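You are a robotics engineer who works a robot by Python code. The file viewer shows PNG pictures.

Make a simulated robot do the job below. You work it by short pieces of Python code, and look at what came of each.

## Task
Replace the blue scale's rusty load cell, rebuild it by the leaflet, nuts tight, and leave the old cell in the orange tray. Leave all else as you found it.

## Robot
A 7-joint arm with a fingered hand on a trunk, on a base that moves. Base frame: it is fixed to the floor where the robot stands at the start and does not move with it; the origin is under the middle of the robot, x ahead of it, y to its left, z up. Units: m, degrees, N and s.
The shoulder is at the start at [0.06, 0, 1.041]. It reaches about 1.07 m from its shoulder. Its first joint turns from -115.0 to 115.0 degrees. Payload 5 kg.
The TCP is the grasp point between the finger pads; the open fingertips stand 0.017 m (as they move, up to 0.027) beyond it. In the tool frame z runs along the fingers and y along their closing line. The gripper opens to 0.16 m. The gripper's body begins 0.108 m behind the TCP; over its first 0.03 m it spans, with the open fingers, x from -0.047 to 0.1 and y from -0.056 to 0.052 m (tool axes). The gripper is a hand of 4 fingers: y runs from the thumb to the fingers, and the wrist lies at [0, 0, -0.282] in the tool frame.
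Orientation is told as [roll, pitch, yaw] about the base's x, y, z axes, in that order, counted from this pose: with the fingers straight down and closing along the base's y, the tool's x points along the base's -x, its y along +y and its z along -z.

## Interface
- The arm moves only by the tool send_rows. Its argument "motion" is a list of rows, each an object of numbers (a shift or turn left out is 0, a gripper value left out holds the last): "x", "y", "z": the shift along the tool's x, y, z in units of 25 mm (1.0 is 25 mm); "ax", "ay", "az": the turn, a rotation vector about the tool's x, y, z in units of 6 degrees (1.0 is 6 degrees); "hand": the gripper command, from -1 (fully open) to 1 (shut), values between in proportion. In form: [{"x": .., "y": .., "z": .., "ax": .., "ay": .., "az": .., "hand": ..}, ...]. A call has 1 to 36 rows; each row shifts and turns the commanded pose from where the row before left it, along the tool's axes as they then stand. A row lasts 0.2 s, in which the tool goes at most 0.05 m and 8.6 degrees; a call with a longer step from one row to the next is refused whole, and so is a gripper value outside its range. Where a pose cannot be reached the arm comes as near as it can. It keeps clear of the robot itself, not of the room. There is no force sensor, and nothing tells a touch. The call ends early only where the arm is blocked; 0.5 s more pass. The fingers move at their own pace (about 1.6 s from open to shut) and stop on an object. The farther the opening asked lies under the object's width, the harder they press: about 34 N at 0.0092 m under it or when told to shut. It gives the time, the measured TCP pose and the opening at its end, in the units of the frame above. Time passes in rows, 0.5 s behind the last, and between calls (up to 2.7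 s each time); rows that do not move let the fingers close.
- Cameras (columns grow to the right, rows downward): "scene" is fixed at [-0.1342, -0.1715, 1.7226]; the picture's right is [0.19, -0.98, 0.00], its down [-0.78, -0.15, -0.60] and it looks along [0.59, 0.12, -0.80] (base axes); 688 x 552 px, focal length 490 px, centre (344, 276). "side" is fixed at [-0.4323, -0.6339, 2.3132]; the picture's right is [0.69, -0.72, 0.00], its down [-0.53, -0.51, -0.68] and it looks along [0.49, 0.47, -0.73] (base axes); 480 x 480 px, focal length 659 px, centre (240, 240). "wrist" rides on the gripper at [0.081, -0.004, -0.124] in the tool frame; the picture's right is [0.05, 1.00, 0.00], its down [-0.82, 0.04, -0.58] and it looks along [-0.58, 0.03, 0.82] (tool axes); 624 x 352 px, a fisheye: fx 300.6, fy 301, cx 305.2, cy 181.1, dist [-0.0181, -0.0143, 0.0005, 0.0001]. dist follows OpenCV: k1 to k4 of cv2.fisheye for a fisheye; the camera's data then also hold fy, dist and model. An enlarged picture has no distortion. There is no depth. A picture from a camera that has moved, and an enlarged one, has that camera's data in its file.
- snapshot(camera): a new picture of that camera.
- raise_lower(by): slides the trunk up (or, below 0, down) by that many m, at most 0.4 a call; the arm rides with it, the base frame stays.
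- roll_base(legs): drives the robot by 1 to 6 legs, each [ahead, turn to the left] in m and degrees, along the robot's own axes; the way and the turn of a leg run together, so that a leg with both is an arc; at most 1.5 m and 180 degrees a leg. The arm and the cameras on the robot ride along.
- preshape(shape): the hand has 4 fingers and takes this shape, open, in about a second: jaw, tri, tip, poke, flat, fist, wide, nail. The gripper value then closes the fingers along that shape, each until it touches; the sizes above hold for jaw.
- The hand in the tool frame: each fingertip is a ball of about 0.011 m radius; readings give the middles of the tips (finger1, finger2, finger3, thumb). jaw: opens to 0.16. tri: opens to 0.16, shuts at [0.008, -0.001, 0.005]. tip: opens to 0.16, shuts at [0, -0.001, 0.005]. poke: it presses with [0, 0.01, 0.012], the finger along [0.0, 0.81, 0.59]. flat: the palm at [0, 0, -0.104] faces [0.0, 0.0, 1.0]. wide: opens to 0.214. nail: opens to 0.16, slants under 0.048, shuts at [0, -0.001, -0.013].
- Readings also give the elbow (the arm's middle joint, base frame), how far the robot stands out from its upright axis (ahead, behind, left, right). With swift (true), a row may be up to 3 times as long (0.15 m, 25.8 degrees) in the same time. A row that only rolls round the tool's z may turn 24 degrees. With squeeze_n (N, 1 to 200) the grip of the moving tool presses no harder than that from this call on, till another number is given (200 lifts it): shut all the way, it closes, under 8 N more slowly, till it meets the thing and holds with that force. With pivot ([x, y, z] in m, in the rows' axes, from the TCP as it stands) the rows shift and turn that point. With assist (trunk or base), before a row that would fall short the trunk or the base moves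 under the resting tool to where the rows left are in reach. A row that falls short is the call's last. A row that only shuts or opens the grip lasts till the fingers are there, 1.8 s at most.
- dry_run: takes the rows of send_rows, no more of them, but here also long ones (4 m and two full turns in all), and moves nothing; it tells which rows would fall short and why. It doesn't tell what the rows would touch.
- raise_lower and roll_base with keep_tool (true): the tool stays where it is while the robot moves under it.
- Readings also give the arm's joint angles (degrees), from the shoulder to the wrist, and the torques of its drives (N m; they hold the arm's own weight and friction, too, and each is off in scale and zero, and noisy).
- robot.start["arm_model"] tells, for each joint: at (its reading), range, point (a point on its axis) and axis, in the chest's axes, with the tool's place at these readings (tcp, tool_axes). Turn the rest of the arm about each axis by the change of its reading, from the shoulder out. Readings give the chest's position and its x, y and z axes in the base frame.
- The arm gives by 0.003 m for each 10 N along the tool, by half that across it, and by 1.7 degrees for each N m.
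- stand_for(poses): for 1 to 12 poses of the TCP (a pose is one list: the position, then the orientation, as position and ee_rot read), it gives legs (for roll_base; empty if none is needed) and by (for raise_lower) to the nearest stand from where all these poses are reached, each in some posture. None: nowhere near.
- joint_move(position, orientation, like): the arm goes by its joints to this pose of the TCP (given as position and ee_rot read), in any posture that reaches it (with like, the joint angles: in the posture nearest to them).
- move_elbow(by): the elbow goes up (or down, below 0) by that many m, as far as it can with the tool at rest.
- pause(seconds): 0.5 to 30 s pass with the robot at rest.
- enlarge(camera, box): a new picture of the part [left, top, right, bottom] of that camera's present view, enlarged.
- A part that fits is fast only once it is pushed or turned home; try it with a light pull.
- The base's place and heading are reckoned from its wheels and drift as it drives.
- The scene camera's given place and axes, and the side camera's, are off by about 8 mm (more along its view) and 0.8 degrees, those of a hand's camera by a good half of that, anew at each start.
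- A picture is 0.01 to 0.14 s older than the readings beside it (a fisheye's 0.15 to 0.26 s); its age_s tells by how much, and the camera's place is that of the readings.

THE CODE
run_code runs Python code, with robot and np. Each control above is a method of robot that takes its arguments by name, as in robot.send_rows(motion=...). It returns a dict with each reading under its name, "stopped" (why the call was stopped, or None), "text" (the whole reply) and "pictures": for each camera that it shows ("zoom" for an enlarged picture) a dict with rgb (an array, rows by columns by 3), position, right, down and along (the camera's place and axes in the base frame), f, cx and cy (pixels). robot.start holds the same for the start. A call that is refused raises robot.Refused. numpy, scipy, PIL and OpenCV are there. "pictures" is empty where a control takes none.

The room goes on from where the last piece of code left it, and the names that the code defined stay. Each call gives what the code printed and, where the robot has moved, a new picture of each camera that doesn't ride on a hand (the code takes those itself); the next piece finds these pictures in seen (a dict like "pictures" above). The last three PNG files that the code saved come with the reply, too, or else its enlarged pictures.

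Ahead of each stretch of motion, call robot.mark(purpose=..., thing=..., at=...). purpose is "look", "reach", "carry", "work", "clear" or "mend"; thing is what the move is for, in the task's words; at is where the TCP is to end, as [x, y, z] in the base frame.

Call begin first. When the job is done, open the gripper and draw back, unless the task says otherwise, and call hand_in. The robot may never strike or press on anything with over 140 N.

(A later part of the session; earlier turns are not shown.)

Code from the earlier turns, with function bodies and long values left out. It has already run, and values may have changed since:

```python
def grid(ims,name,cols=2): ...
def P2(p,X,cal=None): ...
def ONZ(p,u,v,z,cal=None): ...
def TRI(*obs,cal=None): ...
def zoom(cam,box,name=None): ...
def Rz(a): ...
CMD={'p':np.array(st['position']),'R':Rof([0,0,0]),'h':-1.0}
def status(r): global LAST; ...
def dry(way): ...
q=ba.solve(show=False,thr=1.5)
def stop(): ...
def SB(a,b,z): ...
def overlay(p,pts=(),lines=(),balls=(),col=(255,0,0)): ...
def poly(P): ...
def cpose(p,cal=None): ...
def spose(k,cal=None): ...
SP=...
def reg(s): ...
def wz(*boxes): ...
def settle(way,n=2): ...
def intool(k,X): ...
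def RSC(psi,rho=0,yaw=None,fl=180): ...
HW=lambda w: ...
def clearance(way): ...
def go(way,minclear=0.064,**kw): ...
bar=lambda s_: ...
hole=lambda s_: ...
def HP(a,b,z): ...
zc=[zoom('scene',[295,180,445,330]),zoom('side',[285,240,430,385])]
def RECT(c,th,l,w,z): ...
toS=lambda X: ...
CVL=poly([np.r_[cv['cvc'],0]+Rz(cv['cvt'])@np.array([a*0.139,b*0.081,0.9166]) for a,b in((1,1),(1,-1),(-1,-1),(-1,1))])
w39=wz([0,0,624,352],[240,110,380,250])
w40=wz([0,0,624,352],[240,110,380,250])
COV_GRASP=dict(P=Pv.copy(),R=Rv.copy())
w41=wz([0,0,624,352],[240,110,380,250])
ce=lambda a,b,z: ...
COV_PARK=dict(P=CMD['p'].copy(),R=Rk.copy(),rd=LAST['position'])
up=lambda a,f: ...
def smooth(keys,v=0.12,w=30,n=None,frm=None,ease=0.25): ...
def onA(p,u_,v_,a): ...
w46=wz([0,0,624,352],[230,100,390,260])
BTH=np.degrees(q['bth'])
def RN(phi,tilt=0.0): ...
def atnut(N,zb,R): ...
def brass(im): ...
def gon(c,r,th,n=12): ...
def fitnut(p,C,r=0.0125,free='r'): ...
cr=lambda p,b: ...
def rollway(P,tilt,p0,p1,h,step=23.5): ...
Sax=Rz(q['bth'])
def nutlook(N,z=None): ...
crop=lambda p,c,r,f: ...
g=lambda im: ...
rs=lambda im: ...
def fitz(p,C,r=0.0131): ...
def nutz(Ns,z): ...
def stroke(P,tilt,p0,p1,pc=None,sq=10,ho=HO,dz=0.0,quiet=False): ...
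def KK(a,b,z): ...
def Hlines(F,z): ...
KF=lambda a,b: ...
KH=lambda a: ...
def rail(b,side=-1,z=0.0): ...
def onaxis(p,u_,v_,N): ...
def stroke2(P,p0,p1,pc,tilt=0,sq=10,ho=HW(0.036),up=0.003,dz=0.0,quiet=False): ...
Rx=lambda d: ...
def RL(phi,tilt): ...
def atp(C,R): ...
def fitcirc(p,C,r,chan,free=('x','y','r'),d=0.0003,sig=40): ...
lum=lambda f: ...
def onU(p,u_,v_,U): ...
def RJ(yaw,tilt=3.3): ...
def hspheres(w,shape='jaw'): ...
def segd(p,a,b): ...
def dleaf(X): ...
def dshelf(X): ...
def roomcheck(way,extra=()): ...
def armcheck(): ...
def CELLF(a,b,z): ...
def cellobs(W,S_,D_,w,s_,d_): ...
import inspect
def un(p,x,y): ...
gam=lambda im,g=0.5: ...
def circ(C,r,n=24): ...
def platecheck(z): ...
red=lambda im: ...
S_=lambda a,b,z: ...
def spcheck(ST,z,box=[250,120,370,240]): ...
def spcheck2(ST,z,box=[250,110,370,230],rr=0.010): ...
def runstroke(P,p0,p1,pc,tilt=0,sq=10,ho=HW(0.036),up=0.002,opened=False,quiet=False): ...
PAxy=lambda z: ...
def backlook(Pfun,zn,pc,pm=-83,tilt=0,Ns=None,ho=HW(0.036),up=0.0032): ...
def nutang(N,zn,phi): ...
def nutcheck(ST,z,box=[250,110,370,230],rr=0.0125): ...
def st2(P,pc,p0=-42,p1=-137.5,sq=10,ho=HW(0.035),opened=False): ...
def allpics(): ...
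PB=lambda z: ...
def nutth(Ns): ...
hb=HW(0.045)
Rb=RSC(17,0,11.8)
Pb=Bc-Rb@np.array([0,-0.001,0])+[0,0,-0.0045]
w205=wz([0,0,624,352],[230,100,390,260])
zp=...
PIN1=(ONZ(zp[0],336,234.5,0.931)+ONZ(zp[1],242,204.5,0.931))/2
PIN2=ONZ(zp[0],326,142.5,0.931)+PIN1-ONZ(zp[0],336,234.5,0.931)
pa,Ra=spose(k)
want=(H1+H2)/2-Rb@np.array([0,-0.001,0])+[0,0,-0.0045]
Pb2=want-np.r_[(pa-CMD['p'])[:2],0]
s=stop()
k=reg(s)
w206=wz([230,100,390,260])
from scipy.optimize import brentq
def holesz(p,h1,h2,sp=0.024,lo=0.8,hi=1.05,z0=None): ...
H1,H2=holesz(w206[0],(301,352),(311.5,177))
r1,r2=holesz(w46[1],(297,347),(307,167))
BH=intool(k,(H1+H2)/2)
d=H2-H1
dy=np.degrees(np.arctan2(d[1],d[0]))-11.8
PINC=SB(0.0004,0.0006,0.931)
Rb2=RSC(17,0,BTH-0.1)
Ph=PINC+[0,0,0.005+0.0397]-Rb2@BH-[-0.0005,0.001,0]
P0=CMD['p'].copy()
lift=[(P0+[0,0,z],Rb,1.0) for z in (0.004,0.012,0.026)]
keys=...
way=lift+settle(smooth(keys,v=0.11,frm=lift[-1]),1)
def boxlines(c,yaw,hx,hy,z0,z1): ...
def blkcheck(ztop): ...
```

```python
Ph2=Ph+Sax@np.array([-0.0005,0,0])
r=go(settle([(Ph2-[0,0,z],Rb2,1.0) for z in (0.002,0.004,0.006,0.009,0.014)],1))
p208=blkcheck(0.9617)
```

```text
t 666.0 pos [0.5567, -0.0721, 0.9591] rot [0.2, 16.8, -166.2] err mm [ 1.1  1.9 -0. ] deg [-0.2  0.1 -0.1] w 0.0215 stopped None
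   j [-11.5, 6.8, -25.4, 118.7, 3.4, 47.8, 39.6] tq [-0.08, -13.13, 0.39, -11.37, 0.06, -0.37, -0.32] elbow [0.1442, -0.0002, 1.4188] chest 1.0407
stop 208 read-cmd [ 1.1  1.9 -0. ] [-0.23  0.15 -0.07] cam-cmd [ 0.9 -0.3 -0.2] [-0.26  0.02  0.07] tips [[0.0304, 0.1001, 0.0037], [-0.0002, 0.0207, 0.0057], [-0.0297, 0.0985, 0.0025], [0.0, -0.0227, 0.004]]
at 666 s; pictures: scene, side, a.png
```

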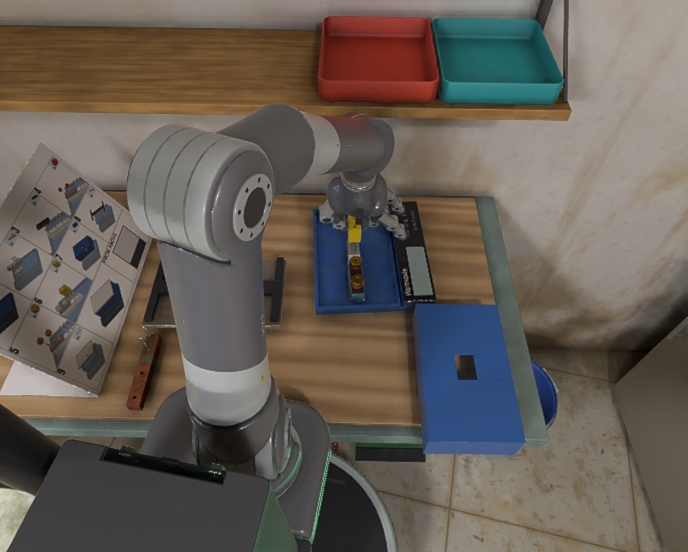

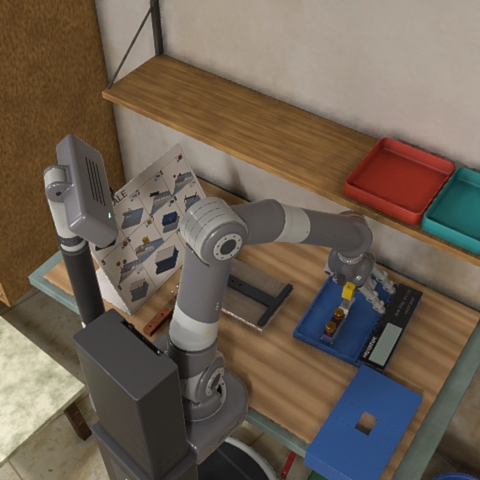

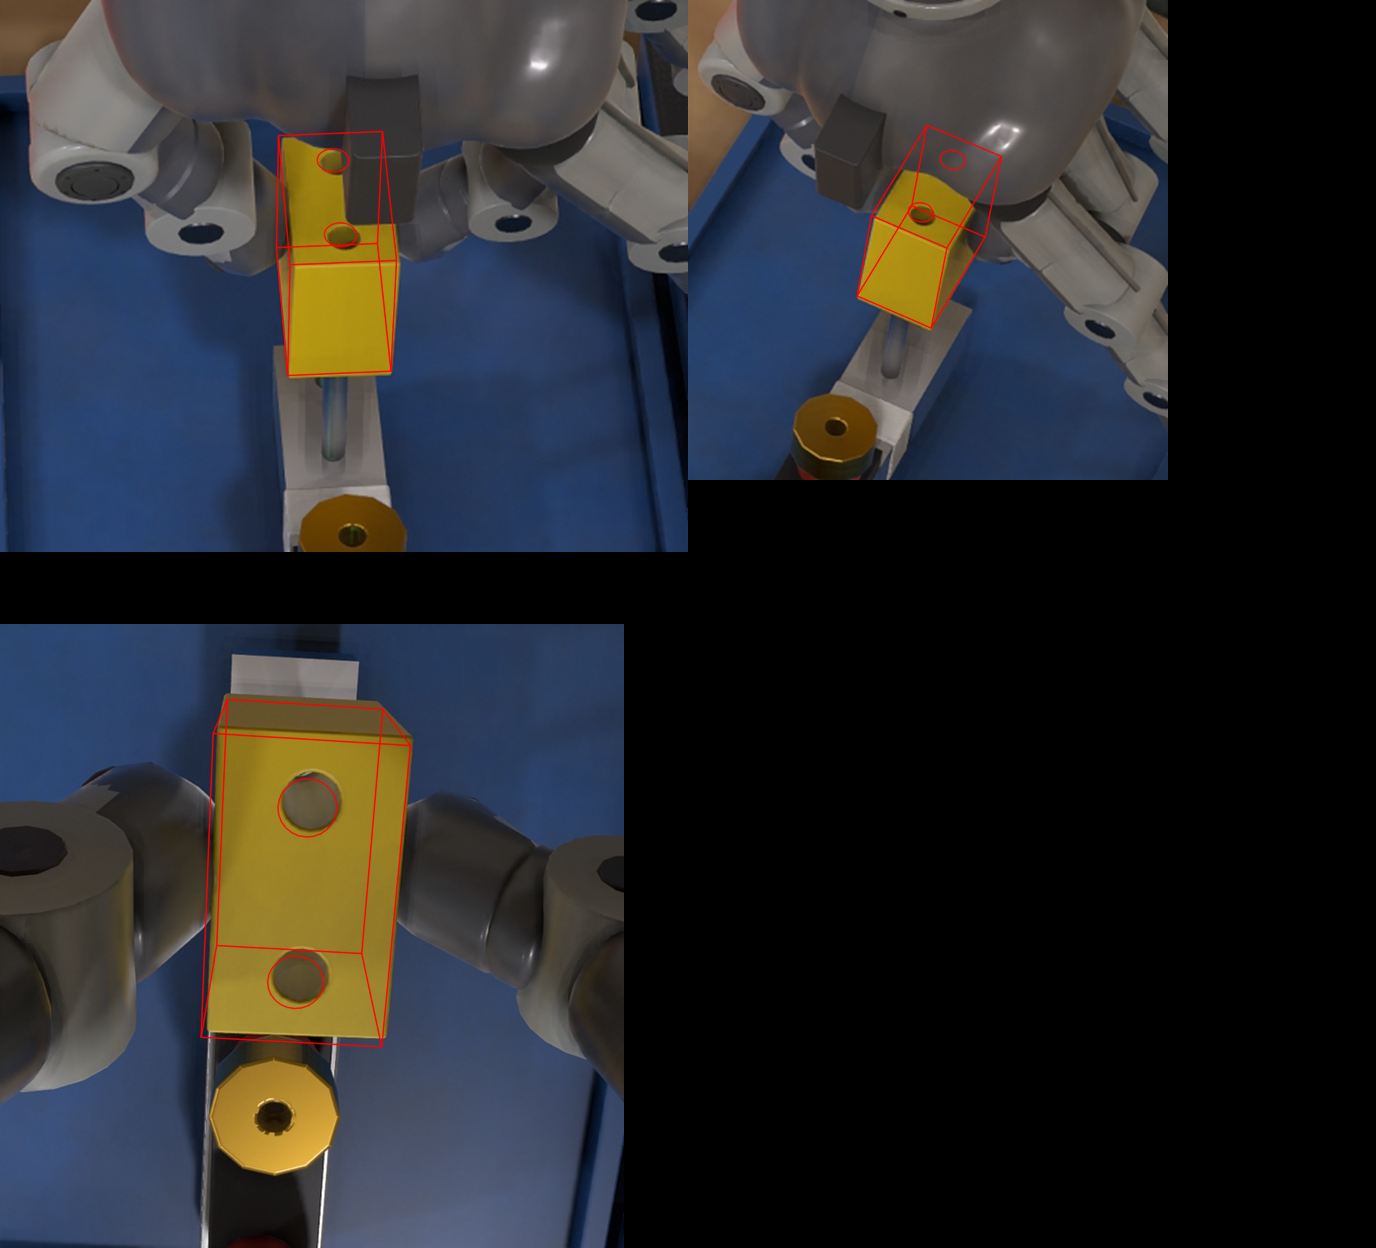

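```python
P0=CMD['p'].copy(); Pe=P0-[0,0,0.0405]
r=go(settle(smooth([(Pe,Rb2,1.0)],n=7),1))
p209=blkcheck(0.9207)
```

```text
t 667.7 pos [0.5557, -0.0737, 0.9202] rot [0.2, 17.0, -166.2] err mm [0.1 0.3 1.6] deg [-0.2 -0.  -0.1] w 0.0215 stopped None
   j [-10.0, 10.3, -24.4, 121.3, 9.8, 41.5, 36.8] tq [0.32, -12.23, -0.6, -9.41, -0.26, -0.24, -0.33] elbow [0.1637, 0.0016, 1.4148] chest 1.0408
stop 209 read-cmd [0.1 0.3 1.6] [-0.19 -0.05 -0.07] cam-cmd [0.8 0.4 1.5] [-0.08  0.05  0.11] tips [[0.0304, 0.1001, 0.0037], [-0.0001, 0.0201, 0.0059], [-0.0297, 0.0985, 0.0025], [0.0001, -0.0238, 0.0042]]
at 668 s; pictures: scene, side, a.png
```

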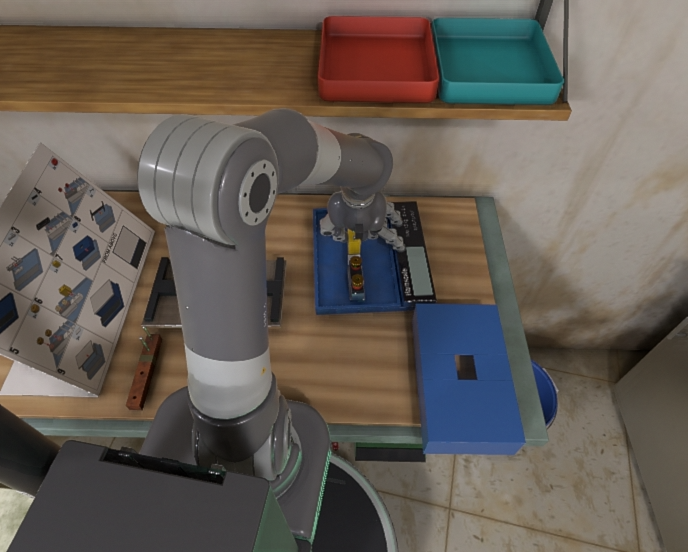

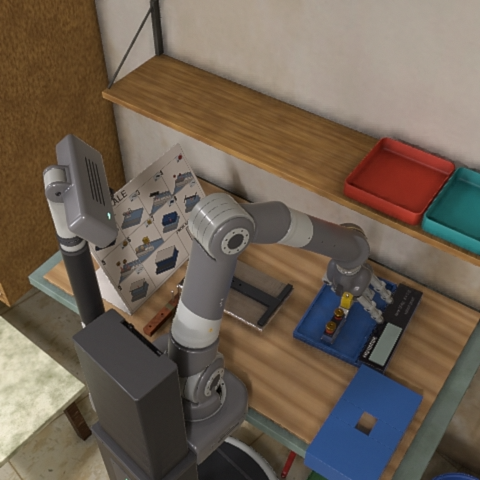

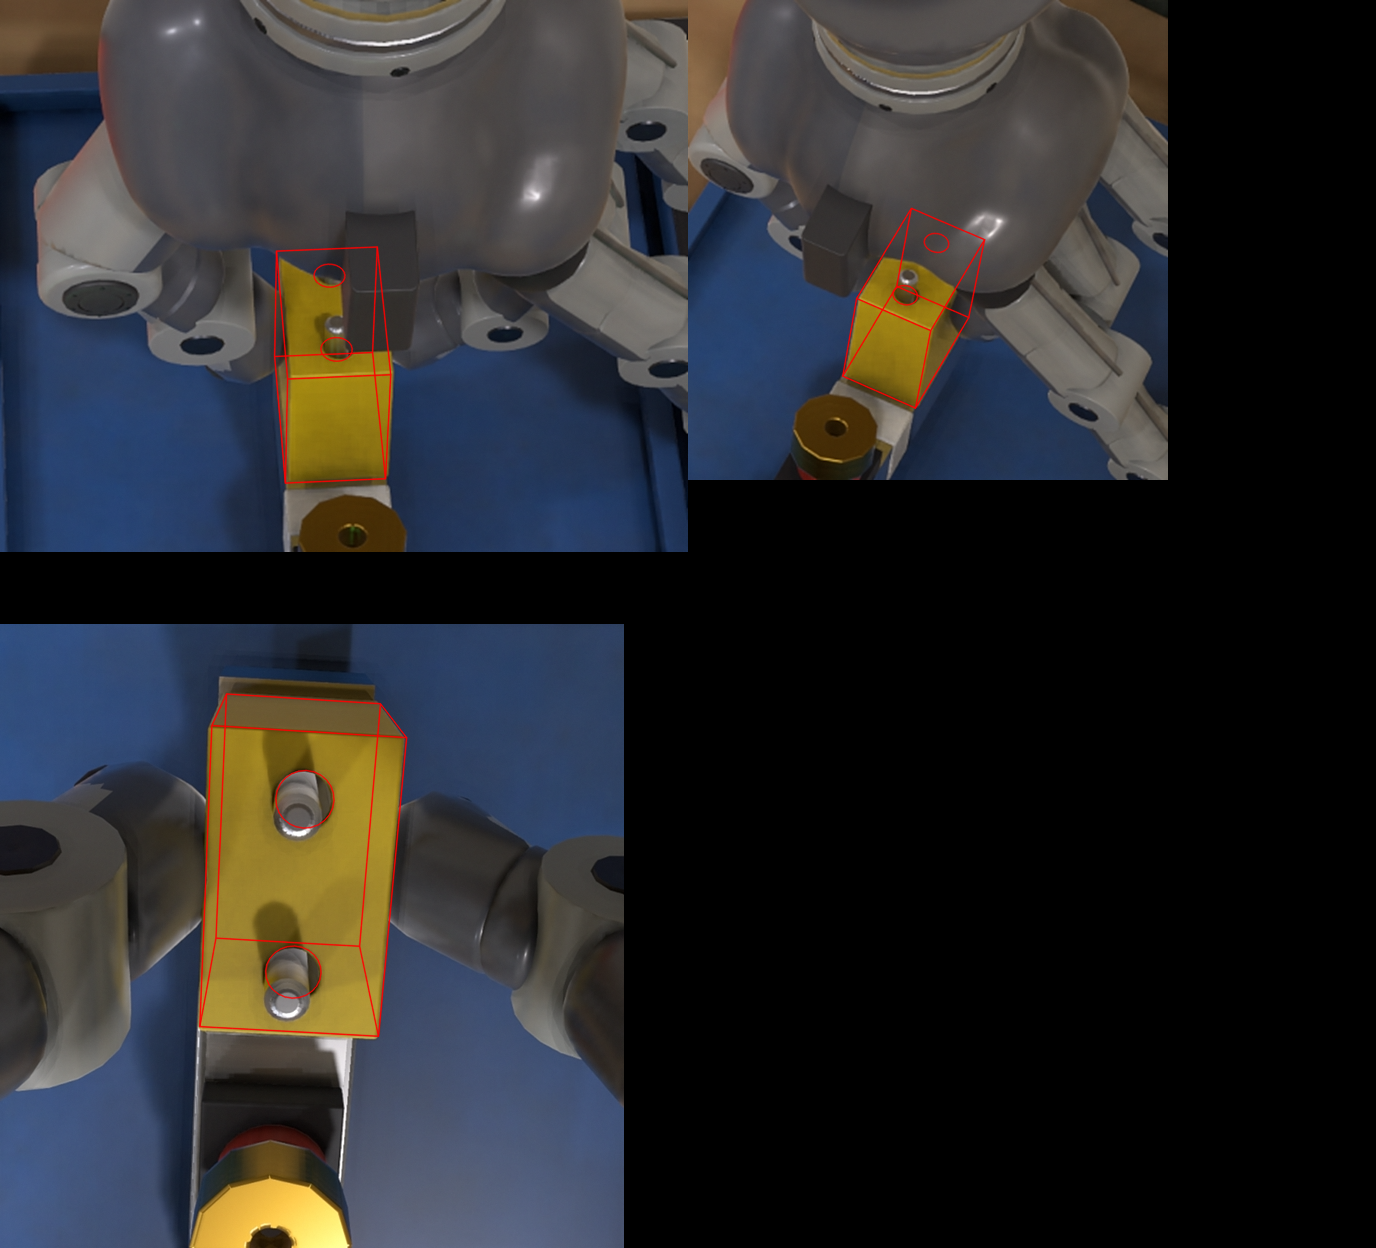

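```python
robot.mark(purpose='clear',thing='yellow block',at=[float(x) for x in Pe+[0,0,0.04]])
r=go([(Pe,Rb2,HW(0.06)),(Pe+[0,0,0.004],Rb2,HW(0.06))])
print(COV_PARK,COV_GRASP); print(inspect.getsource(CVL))
zc=[zoom('scene',[395,290,545,470]),zoom('side',[295,355,435,480])]
grid([overlay(p) for p in zc],'b.png',2)
grid([overlay(p) for p in list(w39)+list(w40)+list(w41)][:6],'a.png',3)
print(len(w39),len(w40),len(w41))
for kk in ('s39','s40','s41'): print(kk,SP[kk]['cmd'][0],SP[kk]['cam'][0],SP[kk]['r']['gripper_width'],SP[kk]['tips'].tolist())
```

```text
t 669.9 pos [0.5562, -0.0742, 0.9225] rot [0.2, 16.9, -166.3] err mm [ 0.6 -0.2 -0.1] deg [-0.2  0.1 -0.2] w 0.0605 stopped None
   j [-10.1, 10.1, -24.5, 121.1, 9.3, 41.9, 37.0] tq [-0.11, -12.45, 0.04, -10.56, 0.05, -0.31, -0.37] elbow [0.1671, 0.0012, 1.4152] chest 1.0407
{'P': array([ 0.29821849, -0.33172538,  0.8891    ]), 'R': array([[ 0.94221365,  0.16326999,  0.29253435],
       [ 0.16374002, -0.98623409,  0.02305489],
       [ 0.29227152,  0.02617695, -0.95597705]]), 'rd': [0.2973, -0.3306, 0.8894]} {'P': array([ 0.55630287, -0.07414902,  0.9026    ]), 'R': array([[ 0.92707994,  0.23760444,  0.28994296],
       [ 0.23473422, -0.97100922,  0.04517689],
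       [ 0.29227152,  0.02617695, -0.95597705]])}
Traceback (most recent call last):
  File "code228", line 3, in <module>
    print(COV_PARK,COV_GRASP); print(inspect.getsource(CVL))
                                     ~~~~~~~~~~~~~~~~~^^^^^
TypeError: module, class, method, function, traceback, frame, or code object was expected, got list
at 670 s; pictures: scene, side
```

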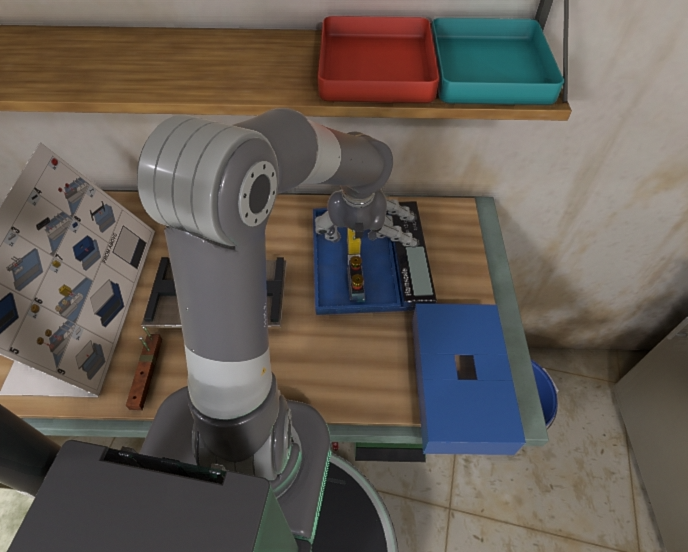

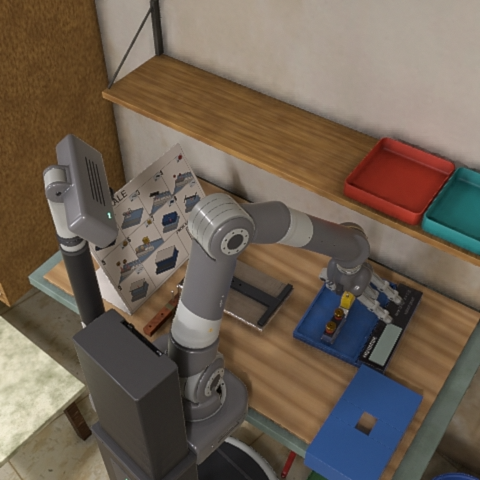

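```python
print([ (toS(a),toS(b)) for a,b in CVL][:8])
zc=[zoom('scene',[395,290,545,470]),zoom('side',[295,355,435,480])]
grid([overlay(p) for p in zc],'b.png',2)
ls=lambda w:list(w) if isinstance(w,(list,tuple)) else [w]
print(len(ls(w39)),len(ls(w40)),len(ls(w41)))
grid([overlay(p) for p in ls(w39)[:2]+ls(w40)[:2]+ls(w41)[:2]],'a.png',3)
for kk in ('s38','s39','s40','s41','s42'): print(kk,SP[kk]['cmd'][0],SP[kk]['cam'][0],SP[kk]['r']['gripper_width'],SP[kk]['tips'].tolist())
print({k_:np.round(v,4) for k_,v in q.items() if k_[0] in 'bc'})
```

```text
[(array([0.1389, 0.0799, 0.9166]), array([ 0.1384, -0.0821,  0.9166])), (array([ 0.1384, -0.0821,  0.9166]), array([-0.1396, -0.0813,  0.9166])), (array([-0.1396, -0.0813,  0.9166]), array([-0.1391,  0.0807,  0.9166])), (array([-0.1391,  0.0807,  0.9166]), array([0.1389, 0.0799, 0.9166]))]
2 2 2
s38 [ 0.55630287 -0.07414902  0.9686    ] [ 0.55654129 -0.0732621   0.96880712] 0.1704 [[0.0295, 0.1186, -0.0109], [0.0002, 0.1126, -0.0078], [-0.03, 0.1187, -0.0122], [-0.0003, -0.1139, -0.0107]]
s39 [ 0.55630287 -0.07414902  0.9026    ] [ 0.55600032 -0.07306444  0.90672596] 0.157 [[0.0307, 0.0891, 0.0074], [-0.0002, 0.0902, 0.0058], [-0.0298, 0.0932, 0.0038], [-0.0001, -0.0953, 0.0021]]
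s40 [ 0.55630287 -0.07414902  0.9126    ] [ 0.5554108  -0.07371615  0.91183356] 0.1566 [[0.0302, 0.0881, 0.0071], [0.0001, 0.0886, 0.0057], [-0.0307, 0.0908, 0.005], [0.0004, -0.0961, 0.0011]]
s41 [ 0.55630287 -0.07414902  1.0146    ] [ 0.5568437  -0.07384206  1.01450834] 0.1566 [[0.0299, 0.0871, 0.007], [0.0003, 0.0888, 0.0072], [-0.0307, 0.0908, 0.005], [-0.0002, -0.0962, 0.0008]]
s42 [ 0.29821849 -0.33172538  0.9081    ] [ 0.29797445 -0.33011415  0.90704343] 0.1568 [[0.0298, 0.0864, 0.0081], [0.0001, 0.0877, 0.0069], [-0.0307, 0.0908, 0.005], [-0.0002, -0.0962, 0.0008]]
{'bc': array([ 0.5555, -0.0736]), 'bth': np.float64(0.2429), 'bl': np.float64(0.1459), 'bw': np.float64(0.0902), 'cl': np.float64(0.1382), 'cw': np.float64(0.0815)}
at 670 s; pictures: b.png, a.png
```

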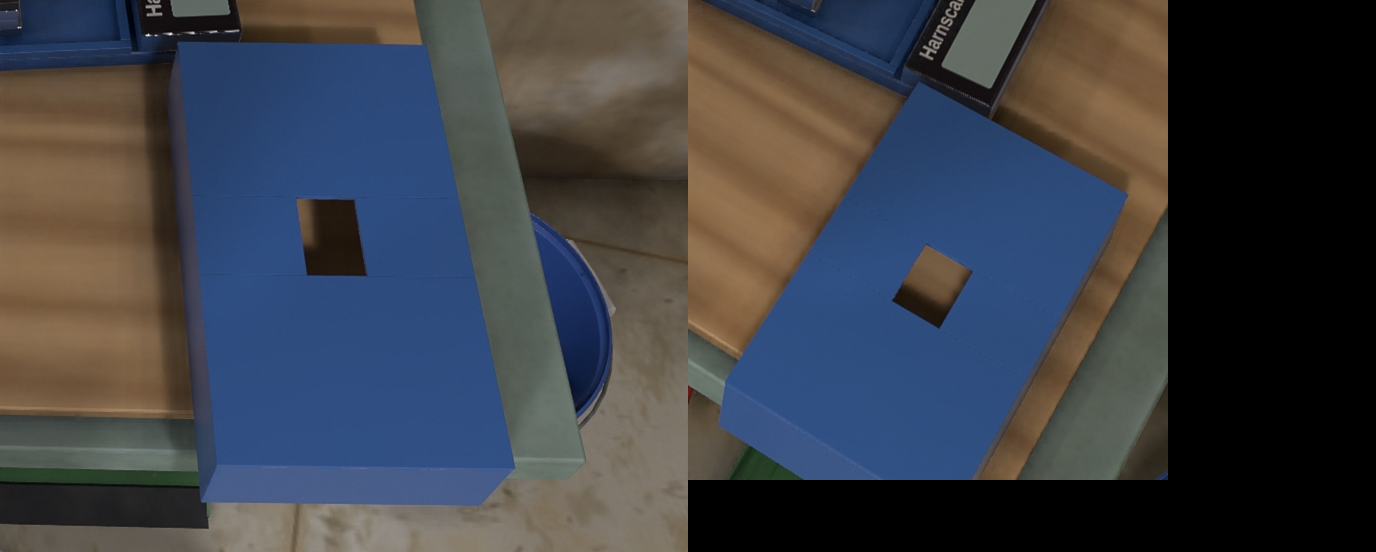

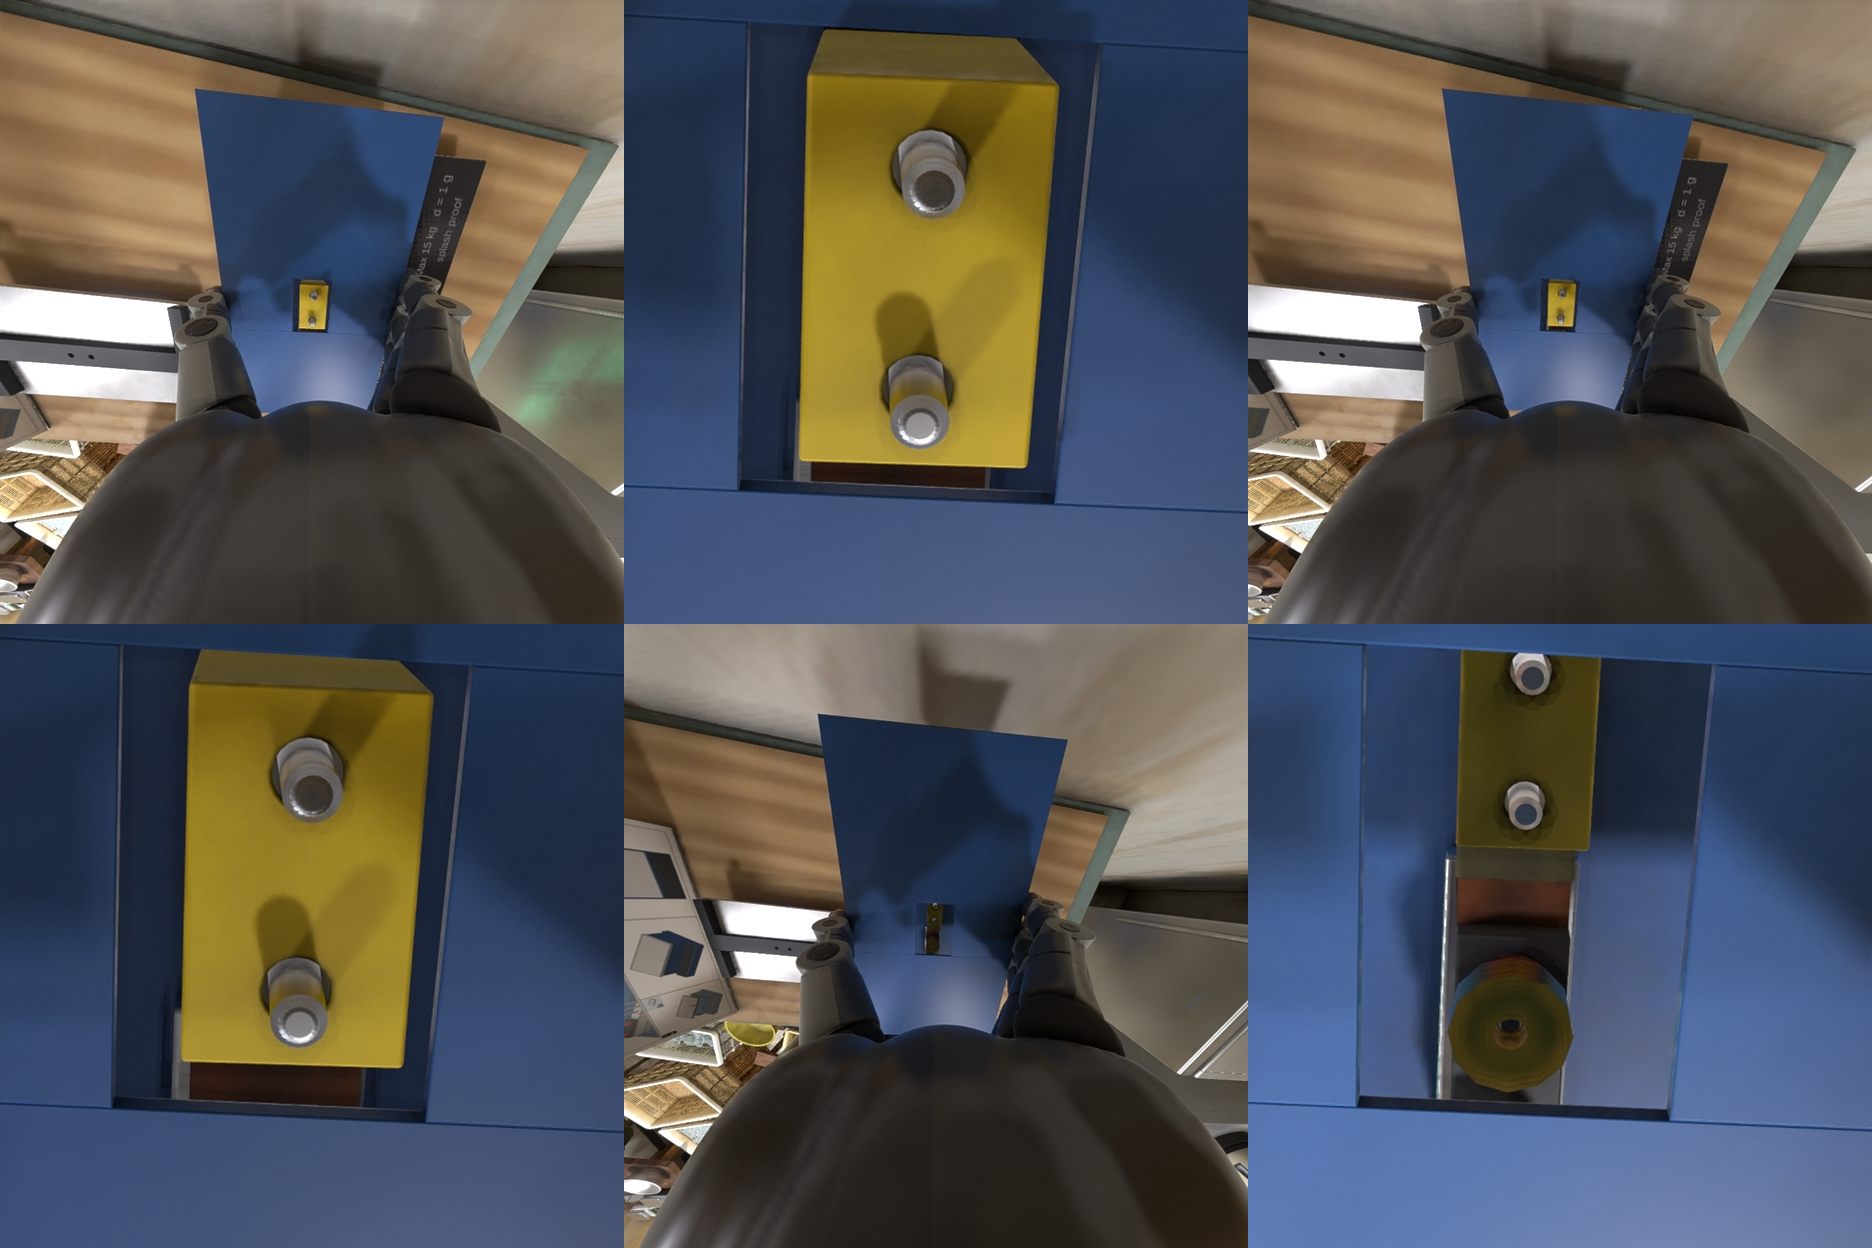

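```python
obs=[((178,42),(232,83)),((424,45),(439,195)),((216,464),(40,380)),((297,198),(238,244)),((355,199),(284,271)),((367,276),(252,328)),((307,275),(205,300))]
X=[TRI((zc[0],*a),(zc[1],*b))[0] for a,b in obs]; print(np.round(X,4))
for z in (0.897,0.900):
    Cs=np.array([ONZ(zc[0],*a,z) for a in ((178,42),(424,45),(514,468),(216,464))]); c=Cs.mean(0); d=(Cs[0]+Cs[1]-Cs[2]-Cs[3])/2
    print(z,c,np.degrees(np.arctan2(d[1],d[0])),np.linalg.norm(d),np.linalg.norm(Cs[0]-Cs[1]),np.mean([ONZ(zc[1],*b,z) for a,b in obs[3:]],0))
print(COV_GRASP['P']-np.mean([a for a,b in CVL],0), SP['s39']['cam'][0]-np.mean([a for a,b in CVL],0))
Pu=SB(-0.03,-0.004,0.962)
robot.mark(purpose='clear',thing='yellow block',at=[float(x) for x in Pu])
P0=CMD['p'].copy()
way=smooth([(P0+[-0.004,0,0.02],Rb2,HW(0.11)),(Pu,RSC(17,-1,13),-1.0)],n=5)
r=go(way)
r=robot.preshape(shape='wide'); CMD['h']=-1; status(r)
```

```text
[[ 0.4204 -0.2246  0.8935]
 [ 0.4469 -0.3844  0.8952]
 [ 0.1477 -0.2719  0.8928]
 [ 0.3169 -0.307   0.8976]
 [ 0.3222 -0.3418  0.8983]
 [ 0.2742 -0.3508  0.8955]
 [ 0.2685 -0.3157  0.8952]]
0.897 [ 0.29575385 -0.32792147  0.897     ] 9.88913711697528 0.27705244556918257 0.1619095791443563 [ 0.29538147 -0.32887865  0.897     ]
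0.9 [ 0.29414763 -0.32736947  0.9       ] 9.889137116975283 0.27604687553737883 0.1613219235460993 [ 0.29383816 -0.32951991  0.9       ]
[ 0.00097134  0.00023769 -0.014     ] [ 0.00066879  0.00132226 -0.00987404]
t 671.4 pos [0.527, -0.0843, 0.9593] rot [1.0, 17.0, -167.1] err mm [-0.4  0.4 -2.7] deg [ 0.   0.  -0.4] w 0.1342 stopped None
   j [-11.3, 2.6, -26.1, 123.2, 0.7, 46.0, 41.9] tq [-0.25, -10.33, 0.44, -11.44, 0.02, -0.4, -0.37] elbow [0.1155, -0.0062, 1.4236] chest 1.0407
t 672.5 pos [0.527, -0.0844, 0.9595] rot [1.0, 17.0, -167.0] err mm [-0.4  0.3 -2.5] deg [ 0.   0.  -0.3] w 0.2113 stopped None
   j [-11.3, 2.6, -26.1, 123.1, 0.6, 46.1, 41.8] tq [-0.25, -10.2, 0.55, -11.17, 0.02, -0.32, -0.37] elbow [0.1143, -0.0042, 1.4274] chest 1.0407
at 672 s; pictures: scene, side
```

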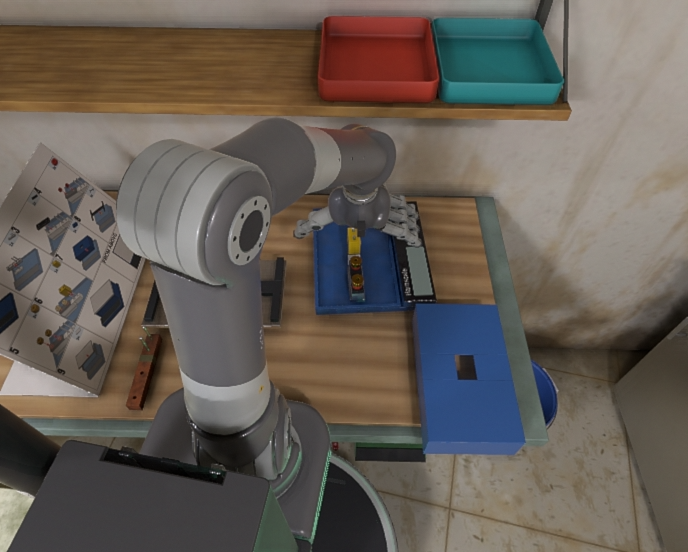

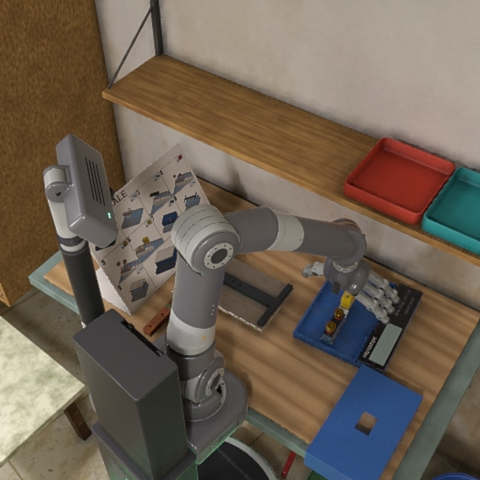

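```python
Rk=RSC(17,-1.5,9.7)
Pc=np.array([0.2975,-0.3305,0.8893])
robot.mark(purpose='reach',thing='blue cover',at=[float(x) for x in Pc])
P0=CMD['p'].copy()
keys=[((P0+Pc)/2+[0,0,0.035],RSC(17,-1.5,11),-1.0),(Pc+[0.012,0.012,0.055],Rk,-0.92),(Pc+[0,0,0.028],Rk,-0.84),(Pc+[0,0,0.012],Rk,-0.82)]
way=settle(smooth(keys,v=0.15),1)
print(len(way),clearance(way)); dry(way)
r=go(way,squeeze_n=200)
s=stop();k=reg(s)
w210=wz([0,0,624,352],[250,120,370,240])
grid([overlay(p) for p in w210+[w39[0],w39[1]]],'a.png',2)
```

```text
18 0.10312136024830748
every row is in reach
fingertips at the last pose, as now bent (base frame): [[0.341, -0.442, 0.925], [0.313, -0.446, 0.915], [0.284, -0.452, 0.907], [0.272, -0.212, 0.912]]
t 676.2 pos [0.2969, -0.3291, 0.9001] rot [1.6, 17.0, -169.8] err mm [-0.6  1.4 -1.2] deg [-0. -0.  0.] w 0.1936 stopped None
   j [8.4, 7.7, -59.5, 131.5, 20.2, 51.6, -25.4] tq [-0.62, -6.68, -0.81, -9.38, 0.17, 0.08, -0.32] elbow [0.1267, -0.0445, 1.423] chest 1.0402
stop 210 read-cmd [-0.6  1.4 -1.2] [-0.03 -0.01  0.03] cam-cmd [-0.8  1.9 -0.3] [-0.    0.02  0.1 ] tips [[0.03, 0.1084, -0.0055], [-0.0002, 0.1085, -0.0053], [-0.0301, 0.1081, -0.0058], [-0.0002, -0.1098, -0.0069]]
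at 676 s; pictures: scene, side, a.png
```

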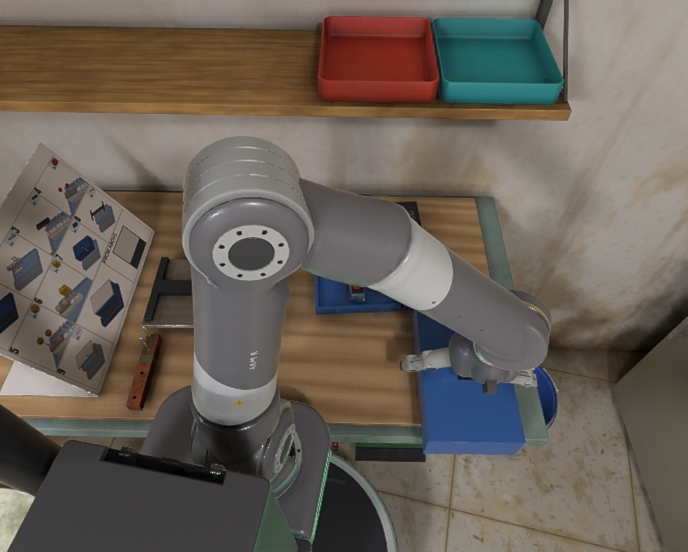

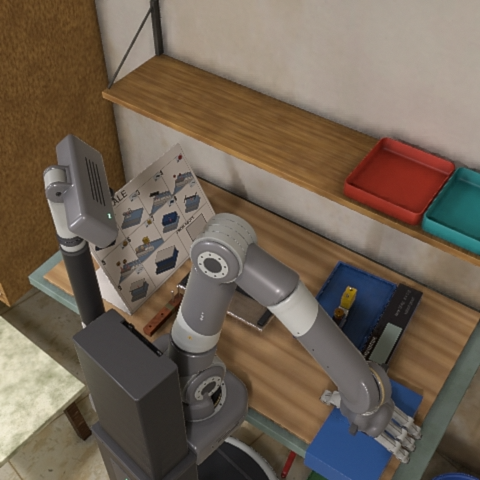

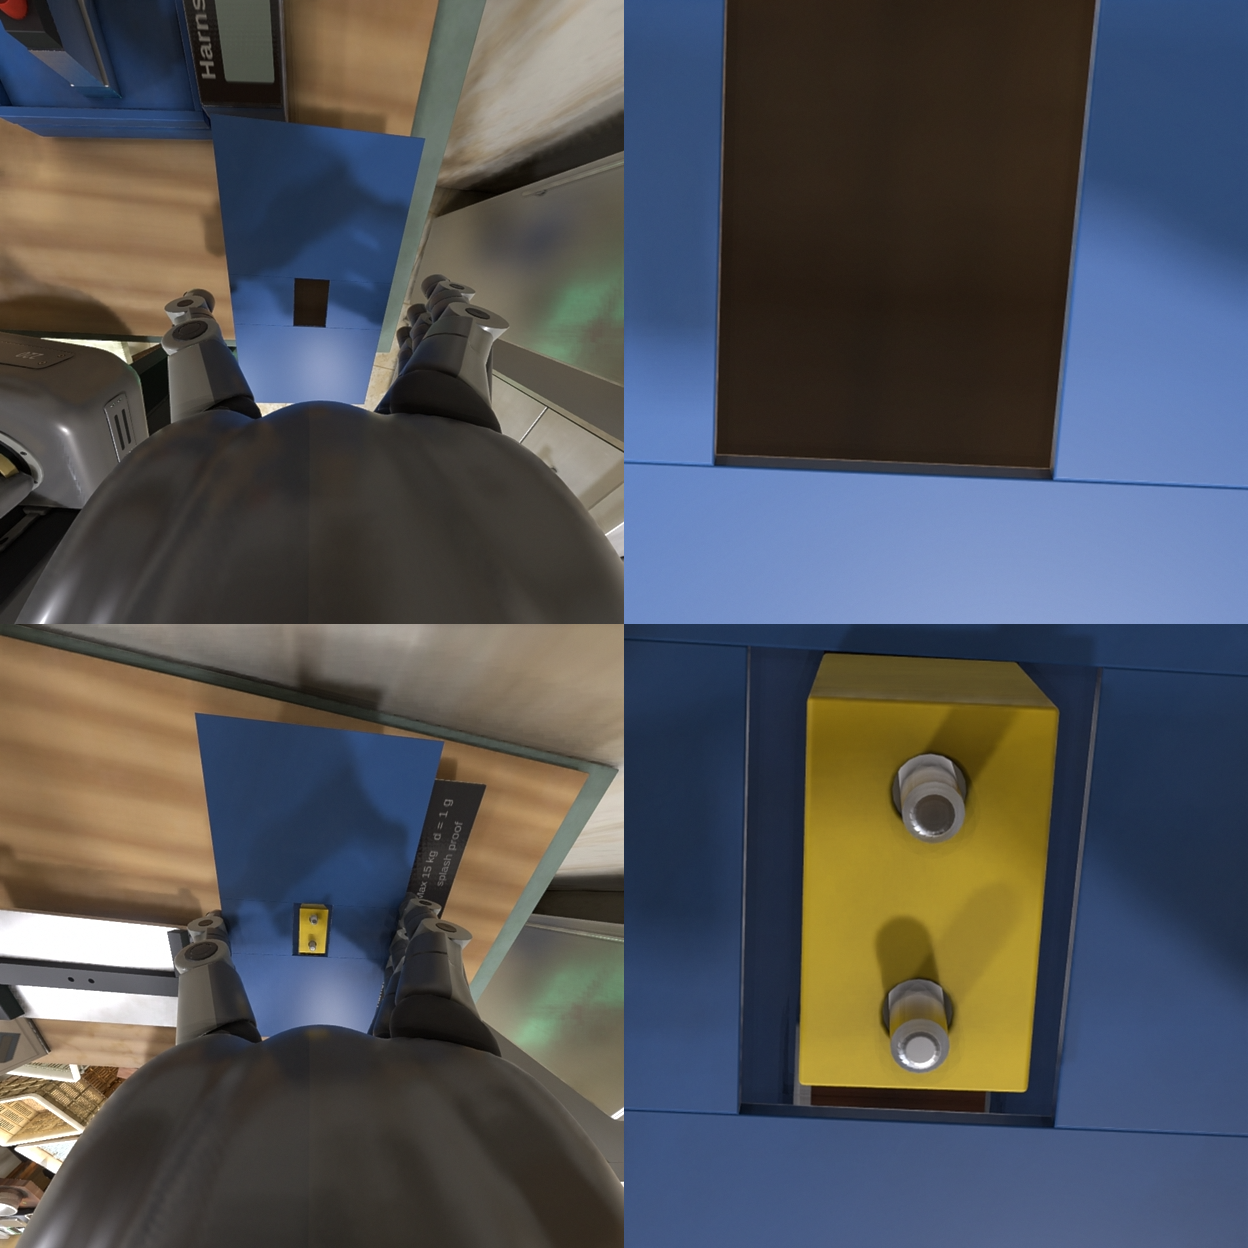

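```python
from scipy.optimize import least_squares
CM=np.array([[0.139,0.081],[0.139,-0.081],[0.026,0.018],[0.026,-0.018],[-0.026,-0.018],[-0.026,0.018]])
def covfit(p,px,x0,idx=None):
    idx=idx or list(range(len(px)))
    F=lambda x:np.c_[CM[idx],np.zeros(len(idx))]@Rz(x[3]).T+x[:3]
    o=least_squares(lambda x:(P2(p,F(x))-np.array(px)).ravel(),x0,x_scale=[1e-3,1e-3,1e-3,1e-2])
    return o.x,np.round(o.fun,1)
x,e=covfit(w210[0],[(212,114),(425,139),(294,278),(329,280),(326,327),(294,325)],[0.296,-0.329,0.899,0.17]); print(x,np.degrees(x[3]),e)
x9,e=covfit(w39[0],[(195,89),(444,118),(293,279),(331,281),(328,332),(293,330)],[0.555,-0.074,0.9166,0.24]); print(x9,np.degrees(x9[3]),e, intool('s39',x9[:3]))
pa,Ra=spose(k)
want=x[:3]-Rk@intool('s39',x9[:3]); print(want,pa-CMD['p'])
Pc2=want-np.r_[(pa-CMD['p'])[:2],0.002]; print(Pc2)
```

```text
[ 0.29597176 -0.3265106   0.89582742  0.16992948] 9.736242221722843 [ 0.   0.  -0.5 -0.1  0.4 -0.4  1.3 -0.2 -0.5  0.1 -0.9  0.7]
[ 0.55577034 -0.07098109  0.91715673  0.23947414] 13.72085746564045 [ 1.   0.1 -0.7 -0.9 -0.3 -0.5  1.7 -0.1 -0.8  0.7 -1.4  1.1] [ 0.00322979 -0.00243926 -0.00998001]
[ 0.29626051 -0.32921357  0.88540663] [-0.00072078  0.00163894 -0.00074829]
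[ 0.29698129 -0.33085251  0.88340663]
at 676 s; pictures: none, as the robot has not moved
```

```python
Pc2=np.array([0.2970,-0.3306,0.8845]); P0=CMD['p'].copy()
way=[(P0+(Pc2-P0)*t,Rk,h_) for t,h_ in((0.35,-0.81),(0.75,-0.79),(1,-0.78),(1,-0.78))]+[(Pc2,Rk,1.0)]*4
r=go(way,squeeze_n=200)
s=stop();k=reg(s)
w211=wz([0,0,624,352])
grid([overlay(p) for p in w211+[w39[0]]],'a.png',2)
```

```text
t 679.2 pos [0.2957, -0.3279, 0.8873] rot [1.1, 17.0, -170.1] err mm [-1.3  2.7  2.8] deg [ 0.4  0.1 -0.1] w 0.156 stopped None
   j [10.6, 10.5, -58.1, 132.0, 24.2, 51.4, -29.2] tq [-0.54, -5.11, -0.5, -7.35, -0.07, -0.09, -0.44] elbow [0.1441, -0.0495, 1.4176] chest 1.0403
stop 211 read-cmd [-1.3  2.7  2.8] [ 0.44  0.07 -0.12] cam-cmd [-0.8  1.9  1.7] [0.42 0.09 0.05] tips [[0.0299, 0.0893, 0.0058], [0.0, 0.0903, 0.0057], [-0.0298, 0.0927, 0.0044], [0.0004, -0.0948, 0.0017]]
at 679 s; pictures: scene, side, a.png
```

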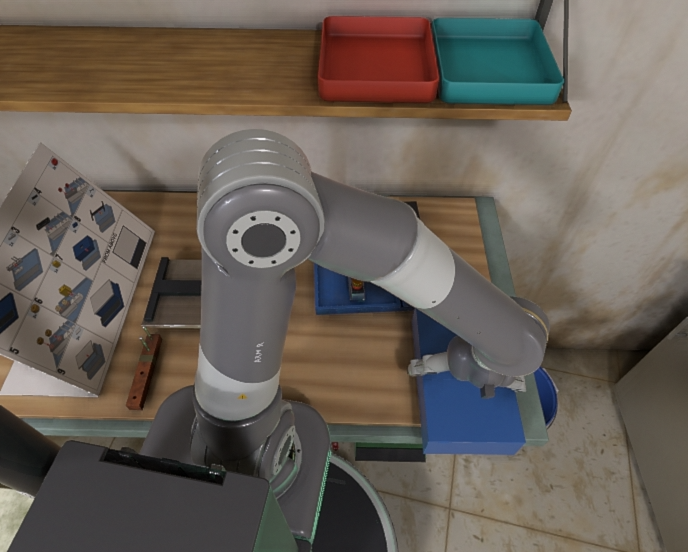

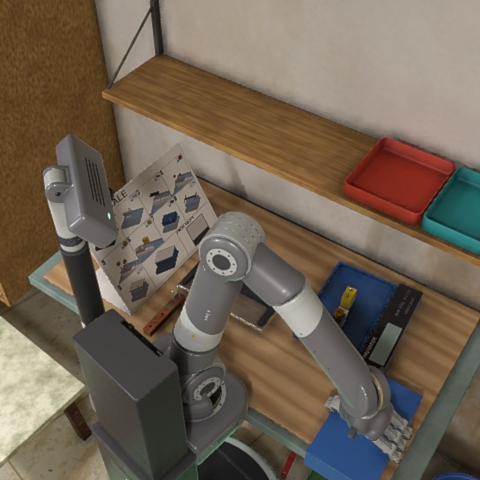

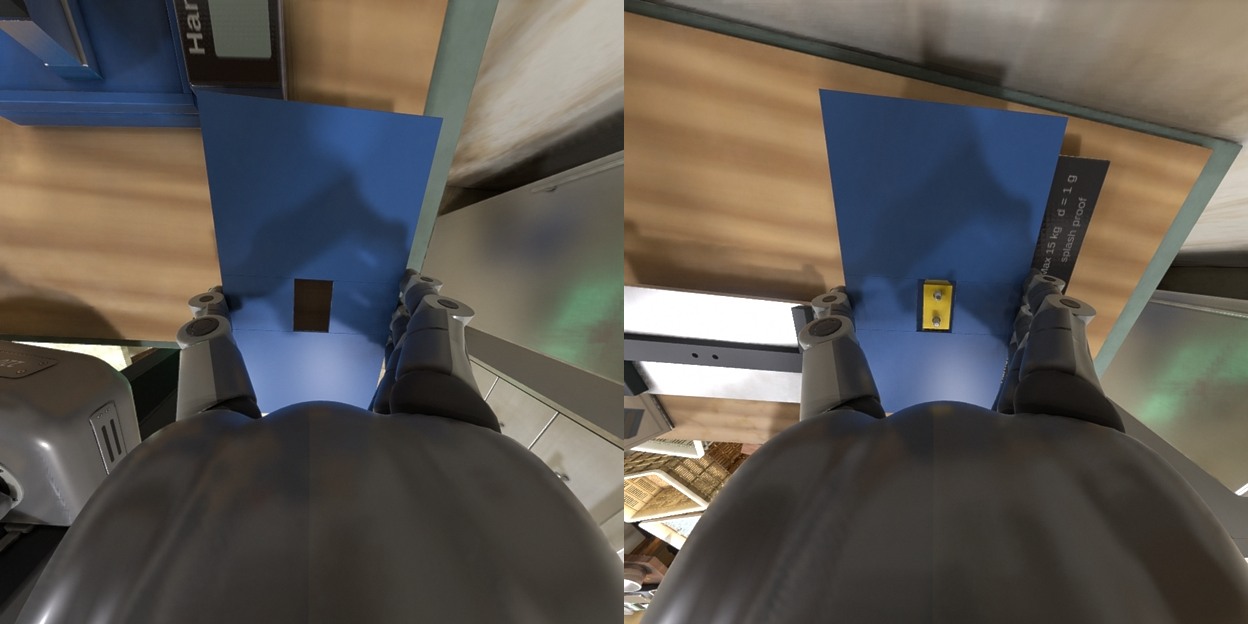

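```python
Rv2=RSC(17,-1.5,13.85)
robot.mark(purpose='carry',thing='blue cover',at=[0.5563,-0.0741,0.907])
r=go([(Pc2+[0,0,z],Rk,1.0) for z in (0.003,0.007,0.013,0.021)])
s=stop();k=reg(s)
w212=wz([0,0,624,352],[250,100,370,260])
grid([overlay(p) for p in w212+[w41[0]]],'a.png',3)
```

```text
t 680.5 pos [0.2966, -0.3302, 0.9044] rot [1.6, 17.0, -169.9] err mm [-0.4  0.4 -1.1] deg [-0.  -0.  -0.1] w 0.1563 stopped None
   j [7.9, 6.7, -59.7, 131.4, 18.5, 51.7, -23.7] tq [0.03, -6.52, -0.33, -11.04, 0.48, 0.37, -0.38] elbow [0.121, -0.0411, 1.4208] chest 1.04
stop 212 read-cmd [-0.4  0.4 -1.1] [-0.03 -0.01 -0.07] cam-cmd [-1.4  2.1 -0.8] [-0.02  0.2   0.03] tips [[0.0294, 0.0894, 0.0067], [0.0, 0.0903, 0.0057], [-0.0298, 0.0927, 0.0044], [0.0004, -0.0948, 0.0017]]
at 680 s; pictures: scene, side, a.png
```

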